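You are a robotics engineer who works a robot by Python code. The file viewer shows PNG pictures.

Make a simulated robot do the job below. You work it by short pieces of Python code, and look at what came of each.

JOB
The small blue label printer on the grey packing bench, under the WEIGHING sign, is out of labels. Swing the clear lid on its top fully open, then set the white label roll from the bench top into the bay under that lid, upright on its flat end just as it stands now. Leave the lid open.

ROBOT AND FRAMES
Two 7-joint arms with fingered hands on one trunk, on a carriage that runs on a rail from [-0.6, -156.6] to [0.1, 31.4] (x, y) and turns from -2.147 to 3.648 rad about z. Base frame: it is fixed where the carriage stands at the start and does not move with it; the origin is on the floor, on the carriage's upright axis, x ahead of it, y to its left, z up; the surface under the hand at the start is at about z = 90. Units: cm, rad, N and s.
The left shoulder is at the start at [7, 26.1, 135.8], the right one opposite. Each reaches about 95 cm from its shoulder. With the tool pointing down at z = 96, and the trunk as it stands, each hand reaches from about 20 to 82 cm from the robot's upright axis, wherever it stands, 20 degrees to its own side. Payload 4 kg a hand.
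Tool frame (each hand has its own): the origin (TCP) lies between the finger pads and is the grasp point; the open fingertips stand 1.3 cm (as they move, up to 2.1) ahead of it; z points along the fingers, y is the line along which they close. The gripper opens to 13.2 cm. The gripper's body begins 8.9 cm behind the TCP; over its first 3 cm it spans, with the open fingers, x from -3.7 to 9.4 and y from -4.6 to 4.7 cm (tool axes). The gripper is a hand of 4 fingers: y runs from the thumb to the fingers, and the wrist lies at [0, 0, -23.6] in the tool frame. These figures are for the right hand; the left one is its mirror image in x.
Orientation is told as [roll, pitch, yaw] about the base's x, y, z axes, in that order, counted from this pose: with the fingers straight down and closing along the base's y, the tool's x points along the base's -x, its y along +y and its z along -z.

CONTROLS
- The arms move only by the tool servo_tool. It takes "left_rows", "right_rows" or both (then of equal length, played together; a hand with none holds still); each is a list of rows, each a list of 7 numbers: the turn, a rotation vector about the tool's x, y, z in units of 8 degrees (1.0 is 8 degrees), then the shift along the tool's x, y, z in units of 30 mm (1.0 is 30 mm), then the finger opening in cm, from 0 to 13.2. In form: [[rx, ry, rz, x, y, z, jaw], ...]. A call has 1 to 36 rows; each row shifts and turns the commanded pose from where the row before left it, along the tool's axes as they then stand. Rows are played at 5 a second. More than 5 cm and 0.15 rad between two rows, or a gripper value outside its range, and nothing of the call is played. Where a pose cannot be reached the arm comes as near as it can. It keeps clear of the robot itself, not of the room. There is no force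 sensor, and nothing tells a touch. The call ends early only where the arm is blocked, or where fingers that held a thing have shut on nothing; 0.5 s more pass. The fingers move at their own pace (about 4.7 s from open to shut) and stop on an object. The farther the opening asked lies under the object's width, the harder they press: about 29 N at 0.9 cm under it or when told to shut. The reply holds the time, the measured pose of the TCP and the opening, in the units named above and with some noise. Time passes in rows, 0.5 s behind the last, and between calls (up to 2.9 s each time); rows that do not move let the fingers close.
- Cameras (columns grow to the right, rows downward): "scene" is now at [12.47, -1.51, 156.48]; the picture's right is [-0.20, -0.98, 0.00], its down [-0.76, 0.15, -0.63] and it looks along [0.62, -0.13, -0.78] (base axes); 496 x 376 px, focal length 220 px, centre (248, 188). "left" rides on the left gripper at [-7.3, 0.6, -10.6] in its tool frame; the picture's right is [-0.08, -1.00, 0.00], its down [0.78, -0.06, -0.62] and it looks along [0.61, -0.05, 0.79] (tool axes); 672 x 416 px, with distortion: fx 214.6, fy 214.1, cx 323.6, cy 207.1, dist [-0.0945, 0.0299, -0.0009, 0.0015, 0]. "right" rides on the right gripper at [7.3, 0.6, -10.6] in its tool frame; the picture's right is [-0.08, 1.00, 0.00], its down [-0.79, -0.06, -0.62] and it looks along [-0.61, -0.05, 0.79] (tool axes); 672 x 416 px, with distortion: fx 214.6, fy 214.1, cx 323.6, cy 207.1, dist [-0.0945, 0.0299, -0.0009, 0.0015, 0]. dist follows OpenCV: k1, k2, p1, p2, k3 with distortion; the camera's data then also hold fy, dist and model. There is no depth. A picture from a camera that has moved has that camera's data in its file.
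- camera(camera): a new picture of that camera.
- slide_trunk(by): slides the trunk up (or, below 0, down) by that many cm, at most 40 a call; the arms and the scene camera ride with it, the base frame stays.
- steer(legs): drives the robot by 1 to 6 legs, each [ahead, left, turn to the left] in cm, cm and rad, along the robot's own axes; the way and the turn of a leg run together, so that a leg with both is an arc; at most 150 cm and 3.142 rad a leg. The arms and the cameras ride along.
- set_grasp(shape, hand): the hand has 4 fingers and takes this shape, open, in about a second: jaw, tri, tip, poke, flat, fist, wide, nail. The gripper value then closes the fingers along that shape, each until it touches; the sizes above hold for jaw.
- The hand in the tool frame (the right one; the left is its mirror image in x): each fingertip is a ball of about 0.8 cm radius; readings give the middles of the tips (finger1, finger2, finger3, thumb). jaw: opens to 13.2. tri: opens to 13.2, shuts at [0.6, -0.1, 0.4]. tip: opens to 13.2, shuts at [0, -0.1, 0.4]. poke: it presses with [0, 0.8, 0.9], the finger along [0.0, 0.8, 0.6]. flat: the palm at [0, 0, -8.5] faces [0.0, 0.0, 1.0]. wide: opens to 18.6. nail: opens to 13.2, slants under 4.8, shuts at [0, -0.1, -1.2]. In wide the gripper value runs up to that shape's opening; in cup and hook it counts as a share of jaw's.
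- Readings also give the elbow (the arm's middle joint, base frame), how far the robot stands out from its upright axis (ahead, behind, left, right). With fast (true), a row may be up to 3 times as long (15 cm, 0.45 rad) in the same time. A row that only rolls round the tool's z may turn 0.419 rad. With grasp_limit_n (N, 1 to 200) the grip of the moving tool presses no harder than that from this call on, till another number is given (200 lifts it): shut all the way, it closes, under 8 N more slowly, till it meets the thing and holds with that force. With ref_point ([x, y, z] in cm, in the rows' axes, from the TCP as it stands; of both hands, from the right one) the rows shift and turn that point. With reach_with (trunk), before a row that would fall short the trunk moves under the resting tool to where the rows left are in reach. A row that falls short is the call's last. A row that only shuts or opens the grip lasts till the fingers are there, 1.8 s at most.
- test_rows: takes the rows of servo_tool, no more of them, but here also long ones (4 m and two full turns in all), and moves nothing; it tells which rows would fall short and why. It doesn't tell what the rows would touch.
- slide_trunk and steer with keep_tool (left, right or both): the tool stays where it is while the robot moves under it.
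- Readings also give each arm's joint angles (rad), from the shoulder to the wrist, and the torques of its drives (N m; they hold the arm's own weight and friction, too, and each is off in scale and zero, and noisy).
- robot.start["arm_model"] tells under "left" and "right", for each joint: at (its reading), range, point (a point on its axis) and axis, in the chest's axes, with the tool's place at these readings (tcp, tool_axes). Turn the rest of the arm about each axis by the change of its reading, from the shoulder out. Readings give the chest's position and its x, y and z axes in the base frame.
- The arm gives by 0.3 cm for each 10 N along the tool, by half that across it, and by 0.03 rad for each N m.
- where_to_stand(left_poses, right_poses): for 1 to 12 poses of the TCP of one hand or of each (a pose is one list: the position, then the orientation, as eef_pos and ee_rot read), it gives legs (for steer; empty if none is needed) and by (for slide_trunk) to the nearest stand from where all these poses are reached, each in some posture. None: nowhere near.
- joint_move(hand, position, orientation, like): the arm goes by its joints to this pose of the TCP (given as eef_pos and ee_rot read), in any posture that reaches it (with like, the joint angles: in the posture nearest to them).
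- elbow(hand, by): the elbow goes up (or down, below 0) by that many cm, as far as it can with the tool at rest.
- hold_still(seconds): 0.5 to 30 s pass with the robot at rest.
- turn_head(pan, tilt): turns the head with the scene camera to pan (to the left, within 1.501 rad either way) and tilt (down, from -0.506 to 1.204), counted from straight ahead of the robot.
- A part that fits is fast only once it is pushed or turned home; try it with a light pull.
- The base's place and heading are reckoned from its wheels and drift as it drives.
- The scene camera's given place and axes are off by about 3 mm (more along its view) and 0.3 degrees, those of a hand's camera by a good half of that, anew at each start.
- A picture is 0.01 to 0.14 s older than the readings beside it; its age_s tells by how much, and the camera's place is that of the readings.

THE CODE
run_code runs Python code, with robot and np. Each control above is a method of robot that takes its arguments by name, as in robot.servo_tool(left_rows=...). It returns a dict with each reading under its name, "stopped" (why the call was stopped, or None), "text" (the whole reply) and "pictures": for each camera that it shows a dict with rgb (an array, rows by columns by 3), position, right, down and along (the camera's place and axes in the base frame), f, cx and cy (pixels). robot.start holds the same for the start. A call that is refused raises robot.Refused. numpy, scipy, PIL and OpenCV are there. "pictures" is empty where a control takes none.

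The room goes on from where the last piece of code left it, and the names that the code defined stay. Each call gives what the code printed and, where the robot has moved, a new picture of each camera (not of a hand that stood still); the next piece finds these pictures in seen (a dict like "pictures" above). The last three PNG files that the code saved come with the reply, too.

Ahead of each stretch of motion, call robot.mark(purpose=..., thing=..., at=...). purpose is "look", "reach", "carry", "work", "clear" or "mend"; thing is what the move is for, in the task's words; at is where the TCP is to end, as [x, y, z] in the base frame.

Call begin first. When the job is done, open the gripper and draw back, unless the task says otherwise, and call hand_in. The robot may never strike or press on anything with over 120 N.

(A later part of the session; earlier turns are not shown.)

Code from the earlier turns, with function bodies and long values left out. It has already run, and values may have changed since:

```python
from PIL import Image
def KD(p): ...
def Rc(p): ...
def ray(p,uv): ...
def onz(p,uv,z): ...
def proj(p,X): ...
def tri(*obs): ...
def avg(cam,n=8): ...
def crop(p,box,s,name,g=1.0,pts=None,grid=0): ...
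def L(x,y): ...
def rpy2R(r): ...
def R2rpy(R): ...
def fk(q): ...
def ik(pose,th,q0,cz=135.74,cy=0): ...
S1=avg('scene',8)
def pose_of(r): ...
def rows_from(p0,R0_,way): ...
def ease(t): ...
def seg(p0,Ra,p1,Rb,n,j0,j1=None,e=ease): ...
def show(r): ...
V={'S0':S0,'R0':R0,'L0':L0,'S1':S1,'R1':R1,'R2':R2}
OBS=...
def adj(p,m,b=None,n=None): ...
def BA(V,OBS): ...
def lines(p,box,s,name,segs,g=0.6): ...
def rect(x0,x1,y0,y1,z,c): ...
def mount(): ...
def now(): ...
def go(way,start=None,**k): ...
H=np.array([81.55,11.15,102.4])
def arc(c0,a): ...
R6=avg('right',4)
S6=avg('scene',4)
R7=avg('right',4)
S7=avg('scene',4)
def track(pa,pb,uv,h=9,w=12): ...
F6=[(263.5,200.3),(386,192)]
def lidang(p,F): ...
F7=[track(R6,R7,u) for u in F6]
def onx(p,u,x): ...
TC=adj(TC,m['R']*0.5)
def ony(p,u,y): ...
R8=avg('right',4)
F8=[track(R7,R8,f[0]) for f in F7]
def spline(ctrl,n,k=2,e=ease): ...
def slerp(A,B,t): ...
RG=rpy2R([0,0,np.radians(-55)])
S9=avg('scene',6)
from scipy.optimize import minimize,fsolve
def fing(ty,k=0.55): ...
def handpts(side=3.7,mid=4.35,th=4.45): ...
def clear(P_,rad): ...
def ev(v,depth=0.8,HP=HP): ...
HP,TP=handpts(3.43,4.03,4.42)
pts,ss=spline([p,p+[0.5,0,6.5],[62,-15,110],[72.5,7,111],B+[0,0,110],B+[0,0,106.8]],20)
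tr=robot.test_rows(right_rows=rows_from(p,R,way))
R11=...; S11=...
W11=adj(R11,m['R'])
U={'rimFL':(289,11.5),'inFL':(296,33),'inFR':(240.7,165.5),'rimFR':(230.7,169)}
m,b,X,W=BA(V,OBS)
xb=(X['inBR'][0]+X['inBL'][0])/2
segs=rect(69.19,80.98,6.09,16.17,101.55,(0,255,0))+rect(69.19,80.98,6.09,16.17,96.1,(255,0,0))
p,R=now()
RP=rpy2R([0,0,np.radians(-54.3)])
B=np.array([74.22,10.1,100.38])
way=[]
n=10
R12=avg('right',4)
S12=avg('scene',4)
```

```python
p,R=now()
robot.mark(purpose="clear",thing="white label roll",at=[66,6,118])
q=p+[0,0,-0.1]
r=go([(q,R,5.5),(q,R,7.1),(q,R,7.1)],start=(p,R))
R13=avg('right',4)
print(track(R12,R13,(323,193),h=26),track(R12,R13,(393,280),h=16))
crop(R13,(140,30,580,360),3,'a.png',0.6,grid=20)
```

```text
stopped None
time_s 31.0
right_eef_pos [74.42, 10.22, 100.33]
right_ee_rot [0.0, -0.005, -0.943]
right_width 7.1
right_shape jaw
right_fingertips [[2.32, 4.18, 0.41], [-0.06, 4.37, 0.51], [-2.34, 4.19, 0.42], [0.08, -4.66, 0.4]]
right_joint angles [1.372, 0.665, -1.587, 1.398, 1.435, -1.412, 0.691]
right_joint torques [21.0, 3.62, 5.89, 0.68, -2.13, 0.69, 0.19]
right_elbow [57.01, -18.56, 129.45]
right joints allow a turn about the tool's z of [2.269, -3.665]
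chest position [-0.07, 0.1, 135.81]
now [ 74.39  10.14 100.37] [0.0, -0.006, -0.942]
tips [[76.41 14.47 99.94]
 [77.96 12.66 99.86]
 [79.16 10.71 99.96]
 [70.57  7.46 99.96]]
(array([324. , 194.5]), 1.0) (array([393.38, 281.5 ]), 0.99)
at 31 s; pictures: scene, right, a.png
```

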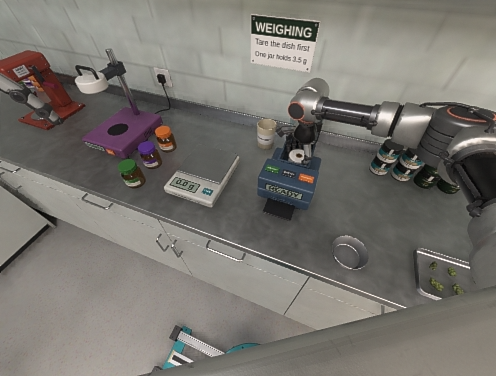

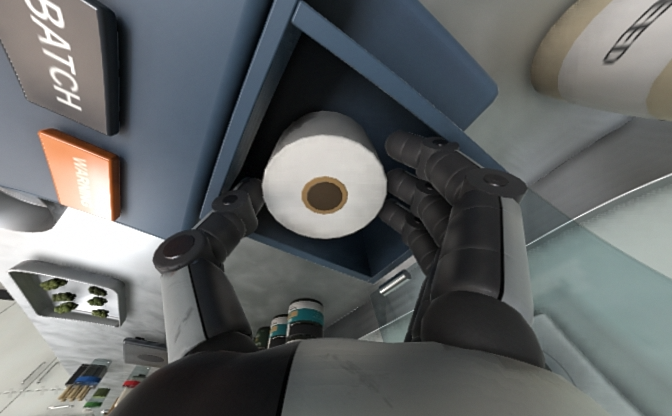

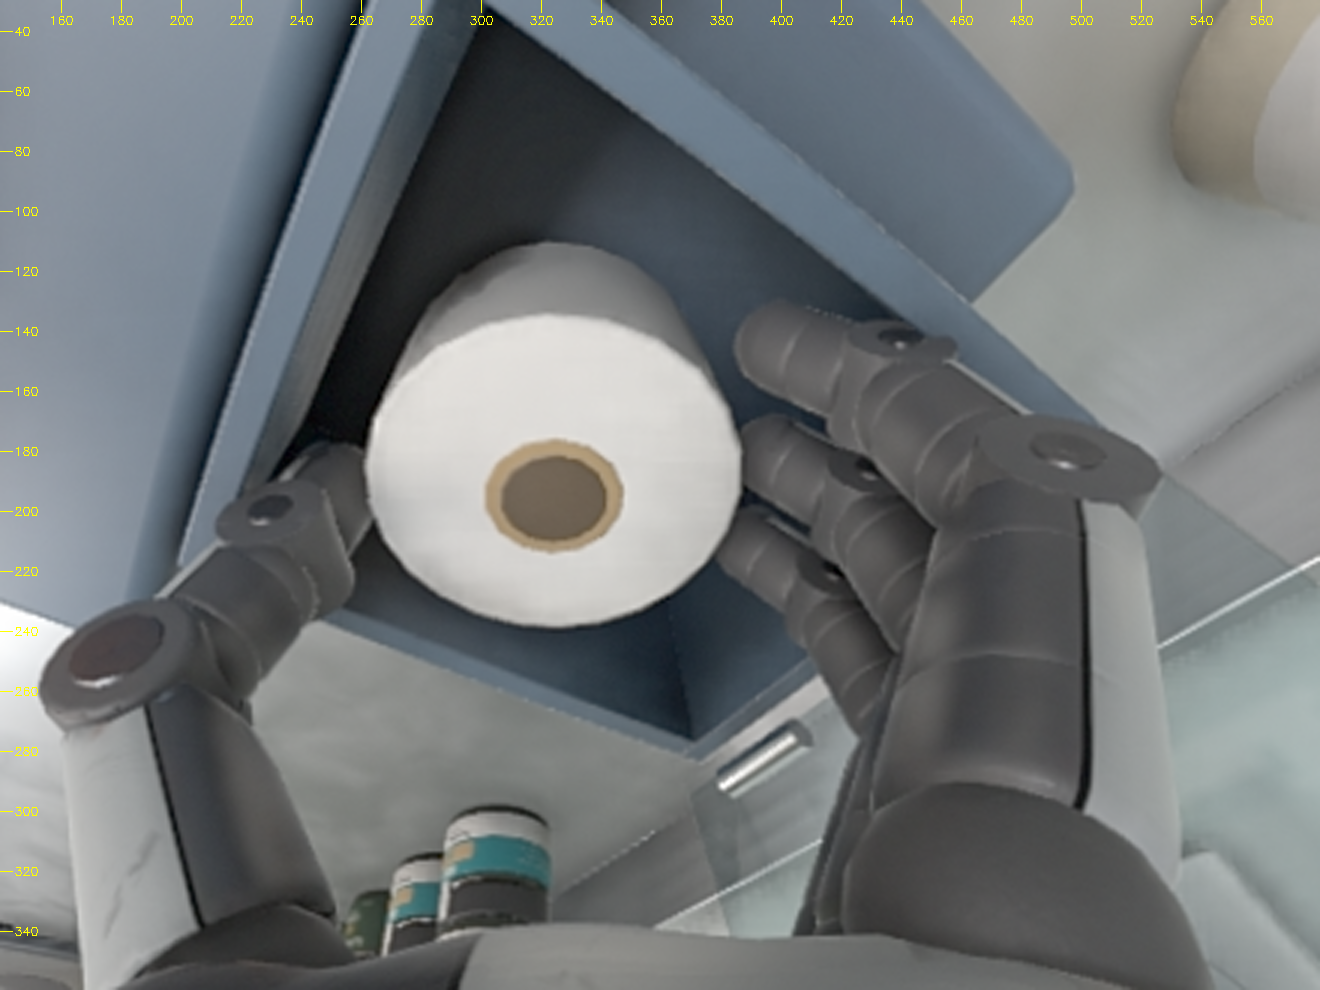

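```python
p,R=now()
pts,ss=spline([p,p+[0,0,4],p+[-0.5,0,9],[65,-2,119]],16)
way=[(q,R,float(np.interp(s,[0,1.2,2.5,5,ss[-1]-1],[7.1,7.1,7.5,7.5,13.2]))) for q,s in zip(pts,ss)]
tr=robot.test_rows(right_rows=rows_from(p,R,way));print(tr['text'])
if tr['text'].startswith('every'):
    robot.mark(purpose="clear",thing="white label roll",at=[65,-2,119])
    r=go(way,start=(p,R))
    R14=avg('right',4);S14=avg('scene',6)
    crop(S14,(250,90,340,225),8,'a.png',0.7,grid=10)
    print('lid',track(S9,S14,(298,108),h=5,w=4),'printer',track(S9,S14,(305,178),h=9,w=4),track(S1,S14,(305,178),h=9,w=4),'dish',track(S1,S14,(349,252),h=14,w=4))
```

```text
every row is in reach
right fingertips at the last pose, as now bent (base frame): [[67.1, 2.4, 118.4], [68.6, 0.6, 118.4], [69.8, -1.3, 118.4], [61.3, -4.6, 118.5]]
stopped None
time_s 34.6
right_eef_pos [65.11, -1.9, 118.89]
right_ee_rot [0.0, -0.005, -0.943]
right_width 13.11
right_shape jaw
right_fingertips [[2.19, 7.49, 0.45], [0.04, 7.37, 0.52], [-2.26, 7.35, 0.47], [0.02, -7.54, 0.48]]
right_joint angles [1.648, 1.091, -1.464, 2.035, 1.679, -1.714, 0.897]
right_joint torques [14.29, -0.76, 6.21, -0.49, -1.23, 0.13, 0.13]
right_elbow [53.87, -33.9, 137.73]
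right joints allow a turn about the tool's z of [2.094, -3.84]
chest position [-0.0, 0.09, 135.68]
now [ 65.    -2.07 119.02] [0.001, -0.004, -0.944]
tips [[ 69.78   4.09 118.57]
 [ 70.95   2.28 118.51]
 [ 72.28   0.41 118.57]
 [ 58.89  -6.48 118.53]]
lid (array([298.5, 107. ]), 0.88) printer (array([305.  , 177.88]), 0.97) (array([305.38, 177.88]), 0.97) dish (array([349.25, 251.88]), 0.86)
at 35 s; pictures: scene, right, a.png
```

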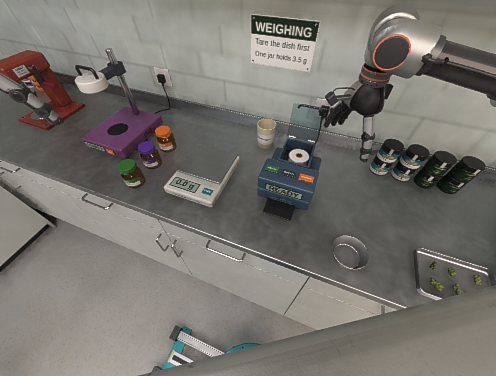

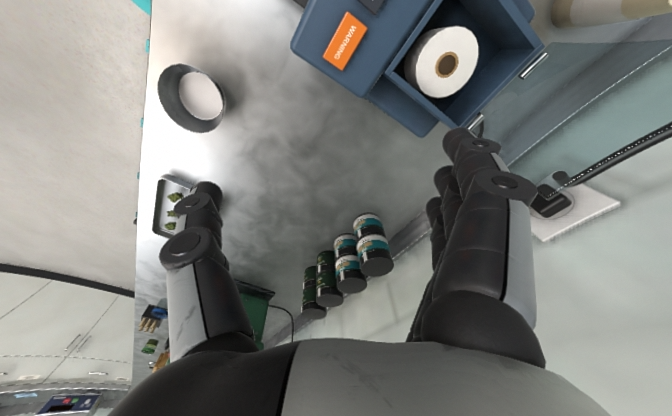

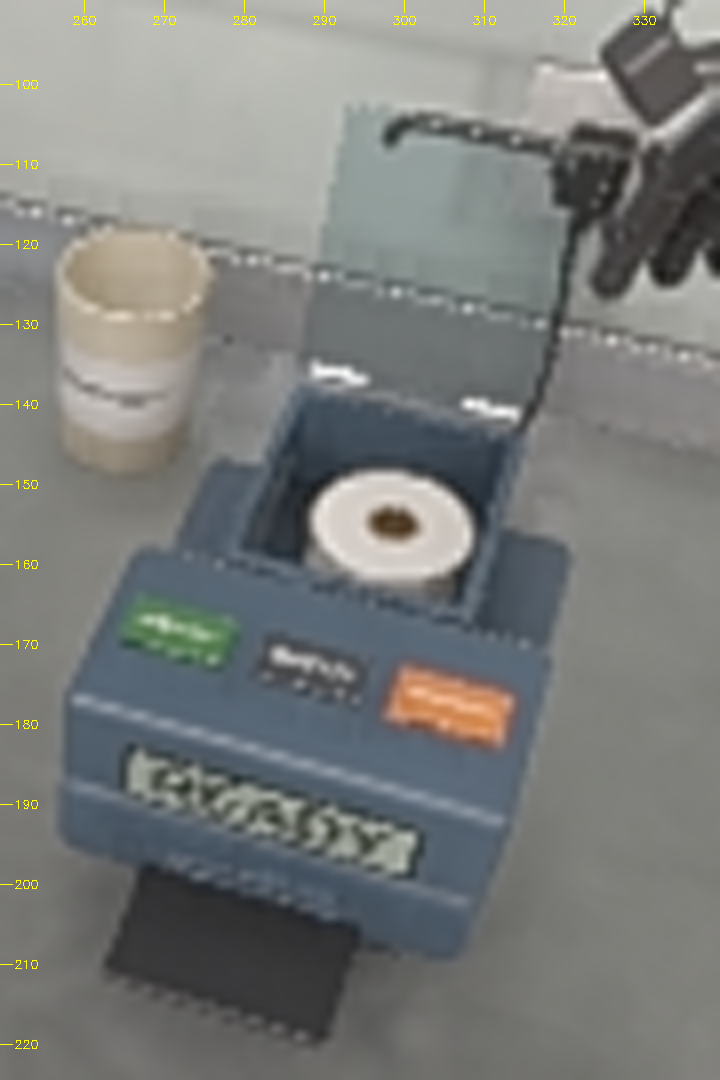

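```python
ims=[]
for s_ in (S6,S7,S9,S11,S12,S14):
    crop(s_,(280,92,330,146),8,'t.png',0.7,grid=10);ims.append(np.array(Image.open('t.png')))
Image.fromarray(np.vstack([np.hstack(ims[:3]),np.hstack(ims[3:])])).save('a.png')
ims=[]
for s_ in (R11,R12,R13):
    crop(s_,(340,100,672,416),2,'t.png',0.7,grid=40);ims.append(np.array(Image.open('t.png')))
Image.fromarray(np.hstack(ims)).save('b.png')
import os;os.remove('t.png')
crop(R14,(400,0,672,260),5,'c.png',0.7,grid=20)
```

```text
at 35 s; pictures: a.png, b.png, c.png
```

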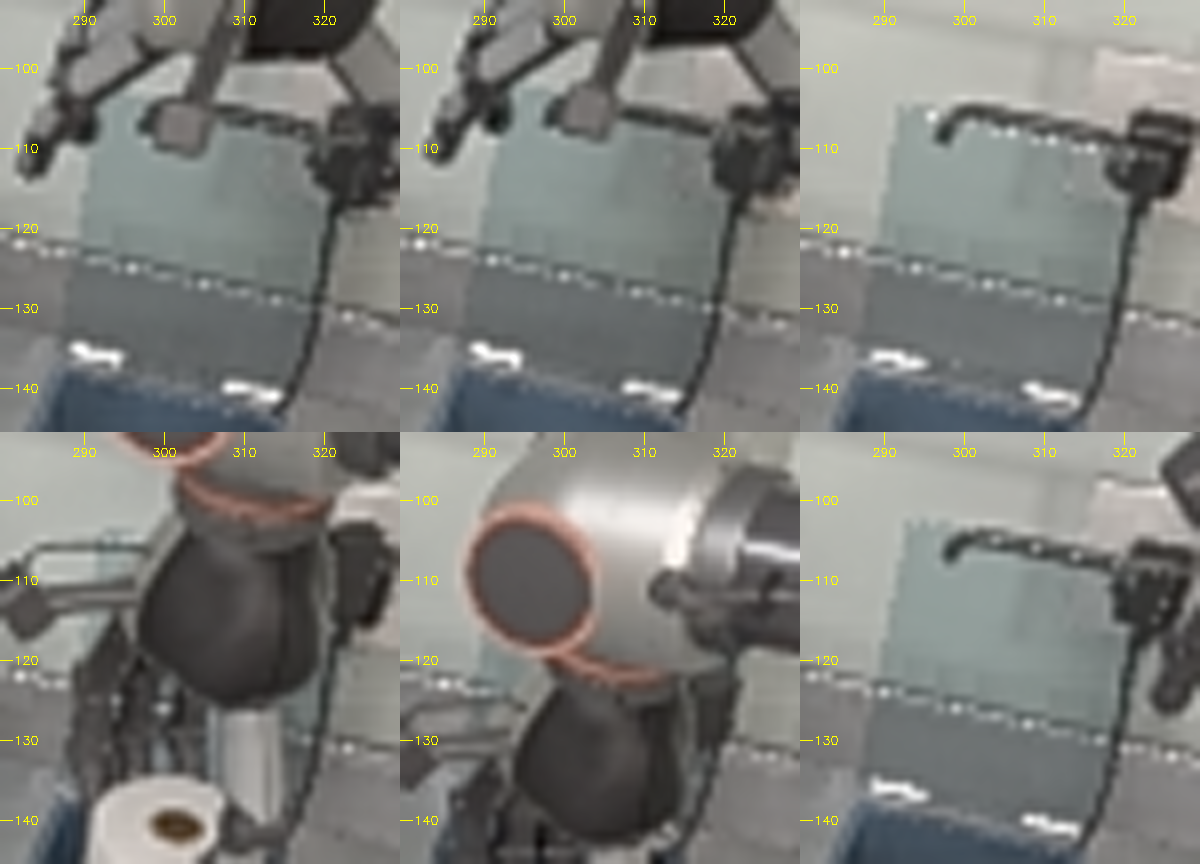

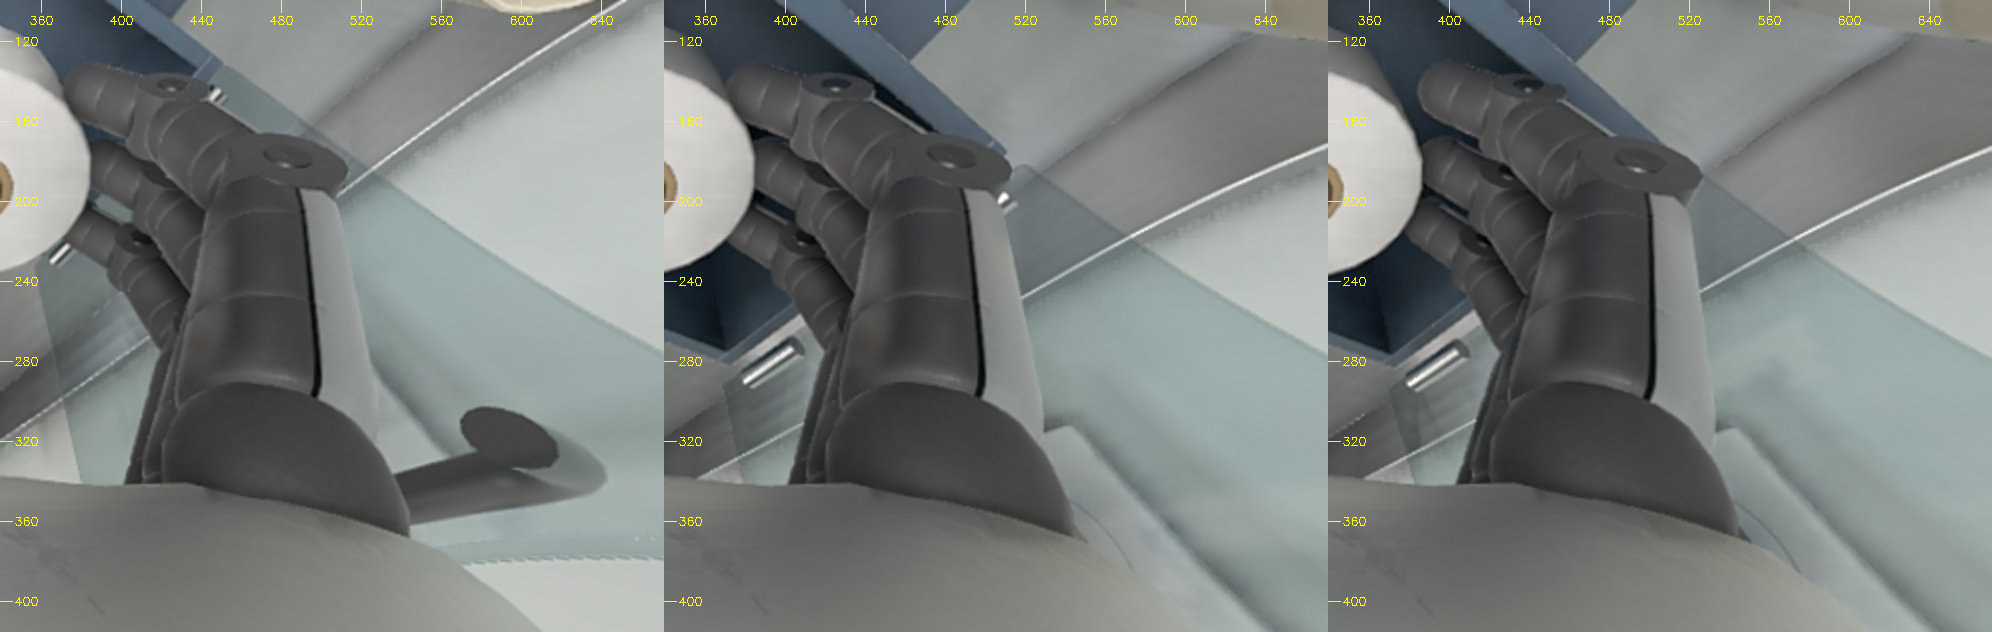

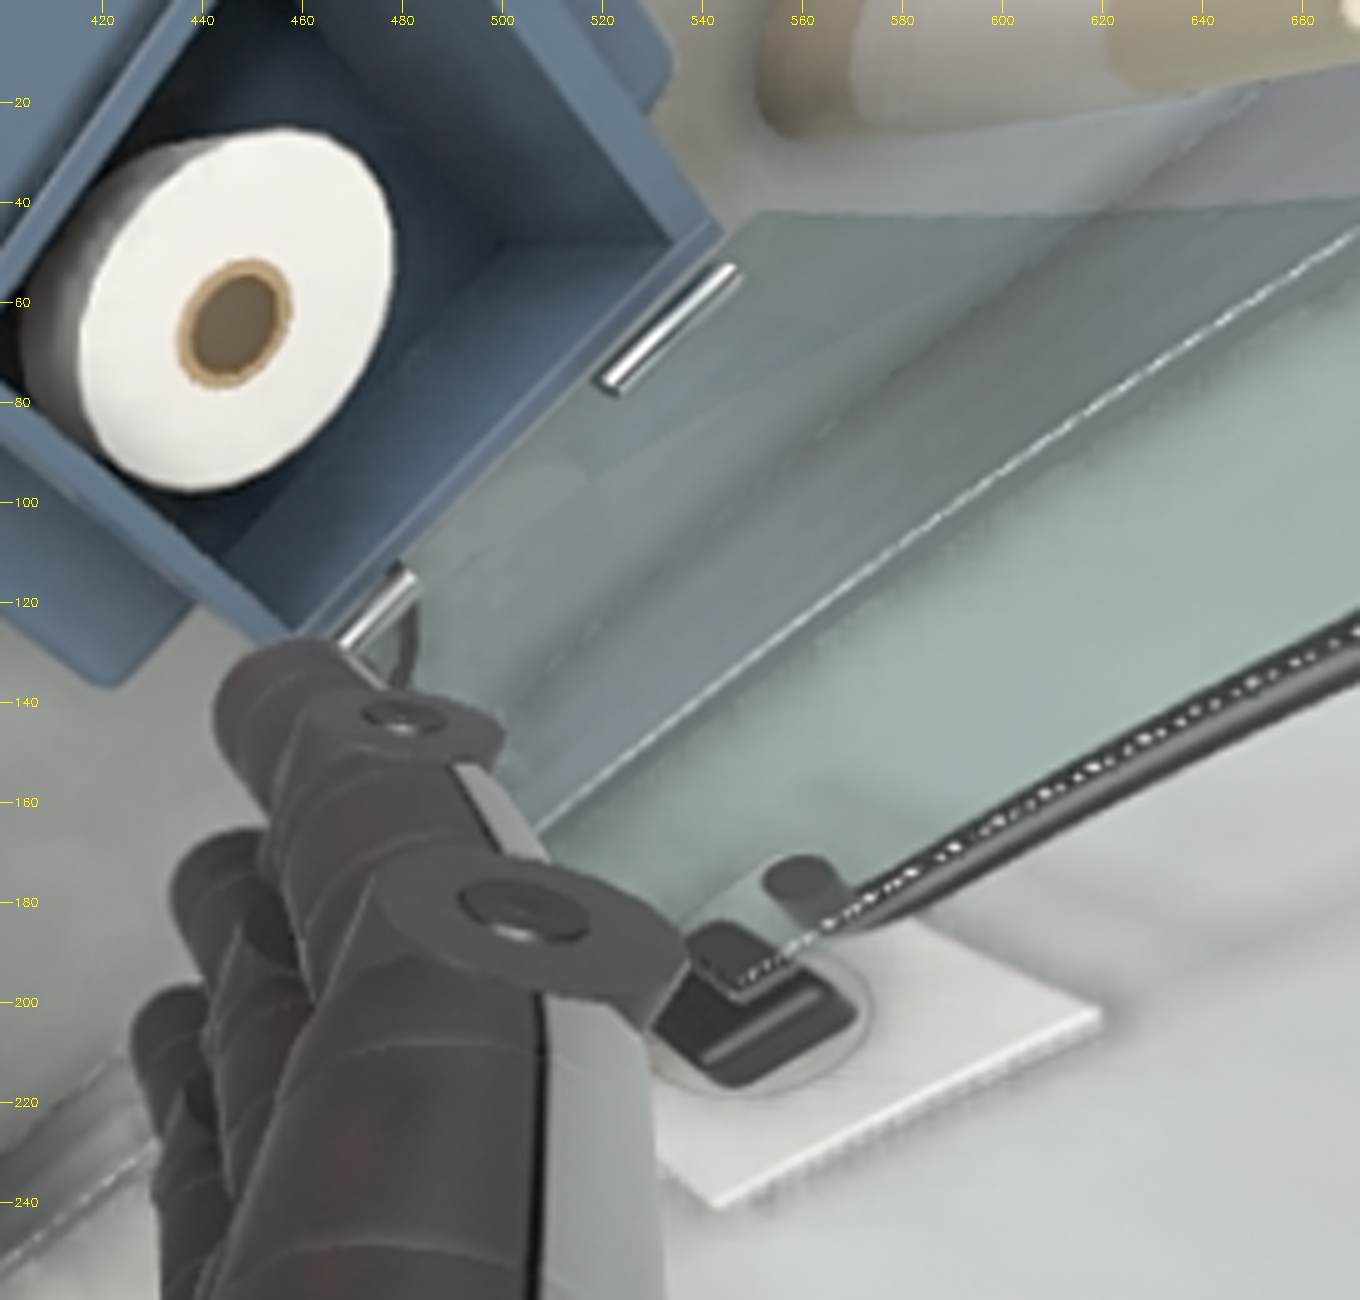

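```python
def ang(c): return round(float(np.degrees(np.arctan2(c[2]-H[2],H[0]-c[0]))),1),round(float(np.hypot(*(c-H)[[0,2]])),2)
for nme,pp,F in (('R6',R6,F6),('R7',R7,[f[0] for f in F7]),('R8',R8,[f[0] for f in F8])): print(nme,lidang(pp,F))
def fitang(p,u,y,rad=11.85):
    A=np.radians(np.arange(70,125,.1));P_=np.c_[H[0]-rad*np.cos(A),np.full(len(A),y),H[2]+rad*np.sin(A)]
    e=np.linalg.norm(proj(p,P_)-u,axis=1);return round(float(np.degrees(A[e.argmin()])),1),round(float(e.min()),2)
for nme,pp,u,y in (('R11',R11,(594,318),14.5),('R14',R14,(559.5,175),7.5)):
    w=adj(pp,m['R']);c=ony(w,u,y);print(nme,c,ang(c),fitang(w,u,y),fitang(w,u,y-.1),fitang(w,u,y+.1))
w=adj(R14,m['R']);print('hinge',ony(w,(533,65.3),X['hL'][1]),'roll',tri((w,(446.5,64.3)),(adj(S14,m['S']),(298.7,155))))
for nme,pp,u in (('S6',S6,(297.7,107.3)),('S7',S7,(298.5,106.2)),('S9',S9,(297.3,108.3)),('S14',S14,(298.2,106.8))):
    print(nme,fitang(adj(pp,m['S']),u,14.55))
```

```text
R6 (array([ 82.37,  11.02, 114.3 ]), np.float64(93.9635333596202), np.float64(11.927203622558093))
R7 (array([ 83.18,  10.94, 113.97]), np.float64(98.03216551435763), np.float64(11.688959417552017))
R8 (array([ 83.06,  10.95, 114.1 ]), np.float64(97.33284122225434), np.float64(11.795864619715223))
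R11 [ 83.65  14.5  113.63] (100.6, 11.42) (92.1, 8.88) (93.3, 11.23) (91.0, 6.35)
R14 [ 84.14   7.5  113.55] (103.1, 11.45) (98.4, 1.92) (98.6, 0.38) (98.3, 3.48)
hinge [ 81.61  14.8  102.65] roll (array([ 74.26,  10.06, 100.78]), [0.01, 0.01])
S6 (93.8, 0.36)
S7 (98.9, 0.19)
S9 (92.1, 0.62)
S14 (97.6, 0.43)
at 35 s; pictures: none, as the robot has not moved
```

```python
r=robot.hold_still(seconds=2.5)
R15=avg('right',4);S15=avg('scene',6)
print('lid foot',track(R14,R15,(560,175),h=12,w=8),'hinge',track(R14,R15,(533,65),h=16,w=8),'roll',track(R14,R15,(446,64),h=16,w=8))
print(fitang(adj(R15,m['R']),track(R14,R15,(559.5,175),h=12,w=8)[0],7.42))
```

```text
lid foot (array([559.88, 175.12]), 0.99) hinge (array([532.88,  65.12]), 1.0) roll (array([445.88,  64.  ]), 1.0)
(98.5, 0.86)
at 37 s; pictures: scene
```

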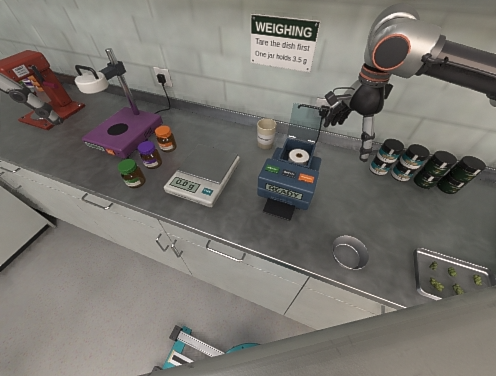

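Request:
hand_in()

```text
Handed in.
```

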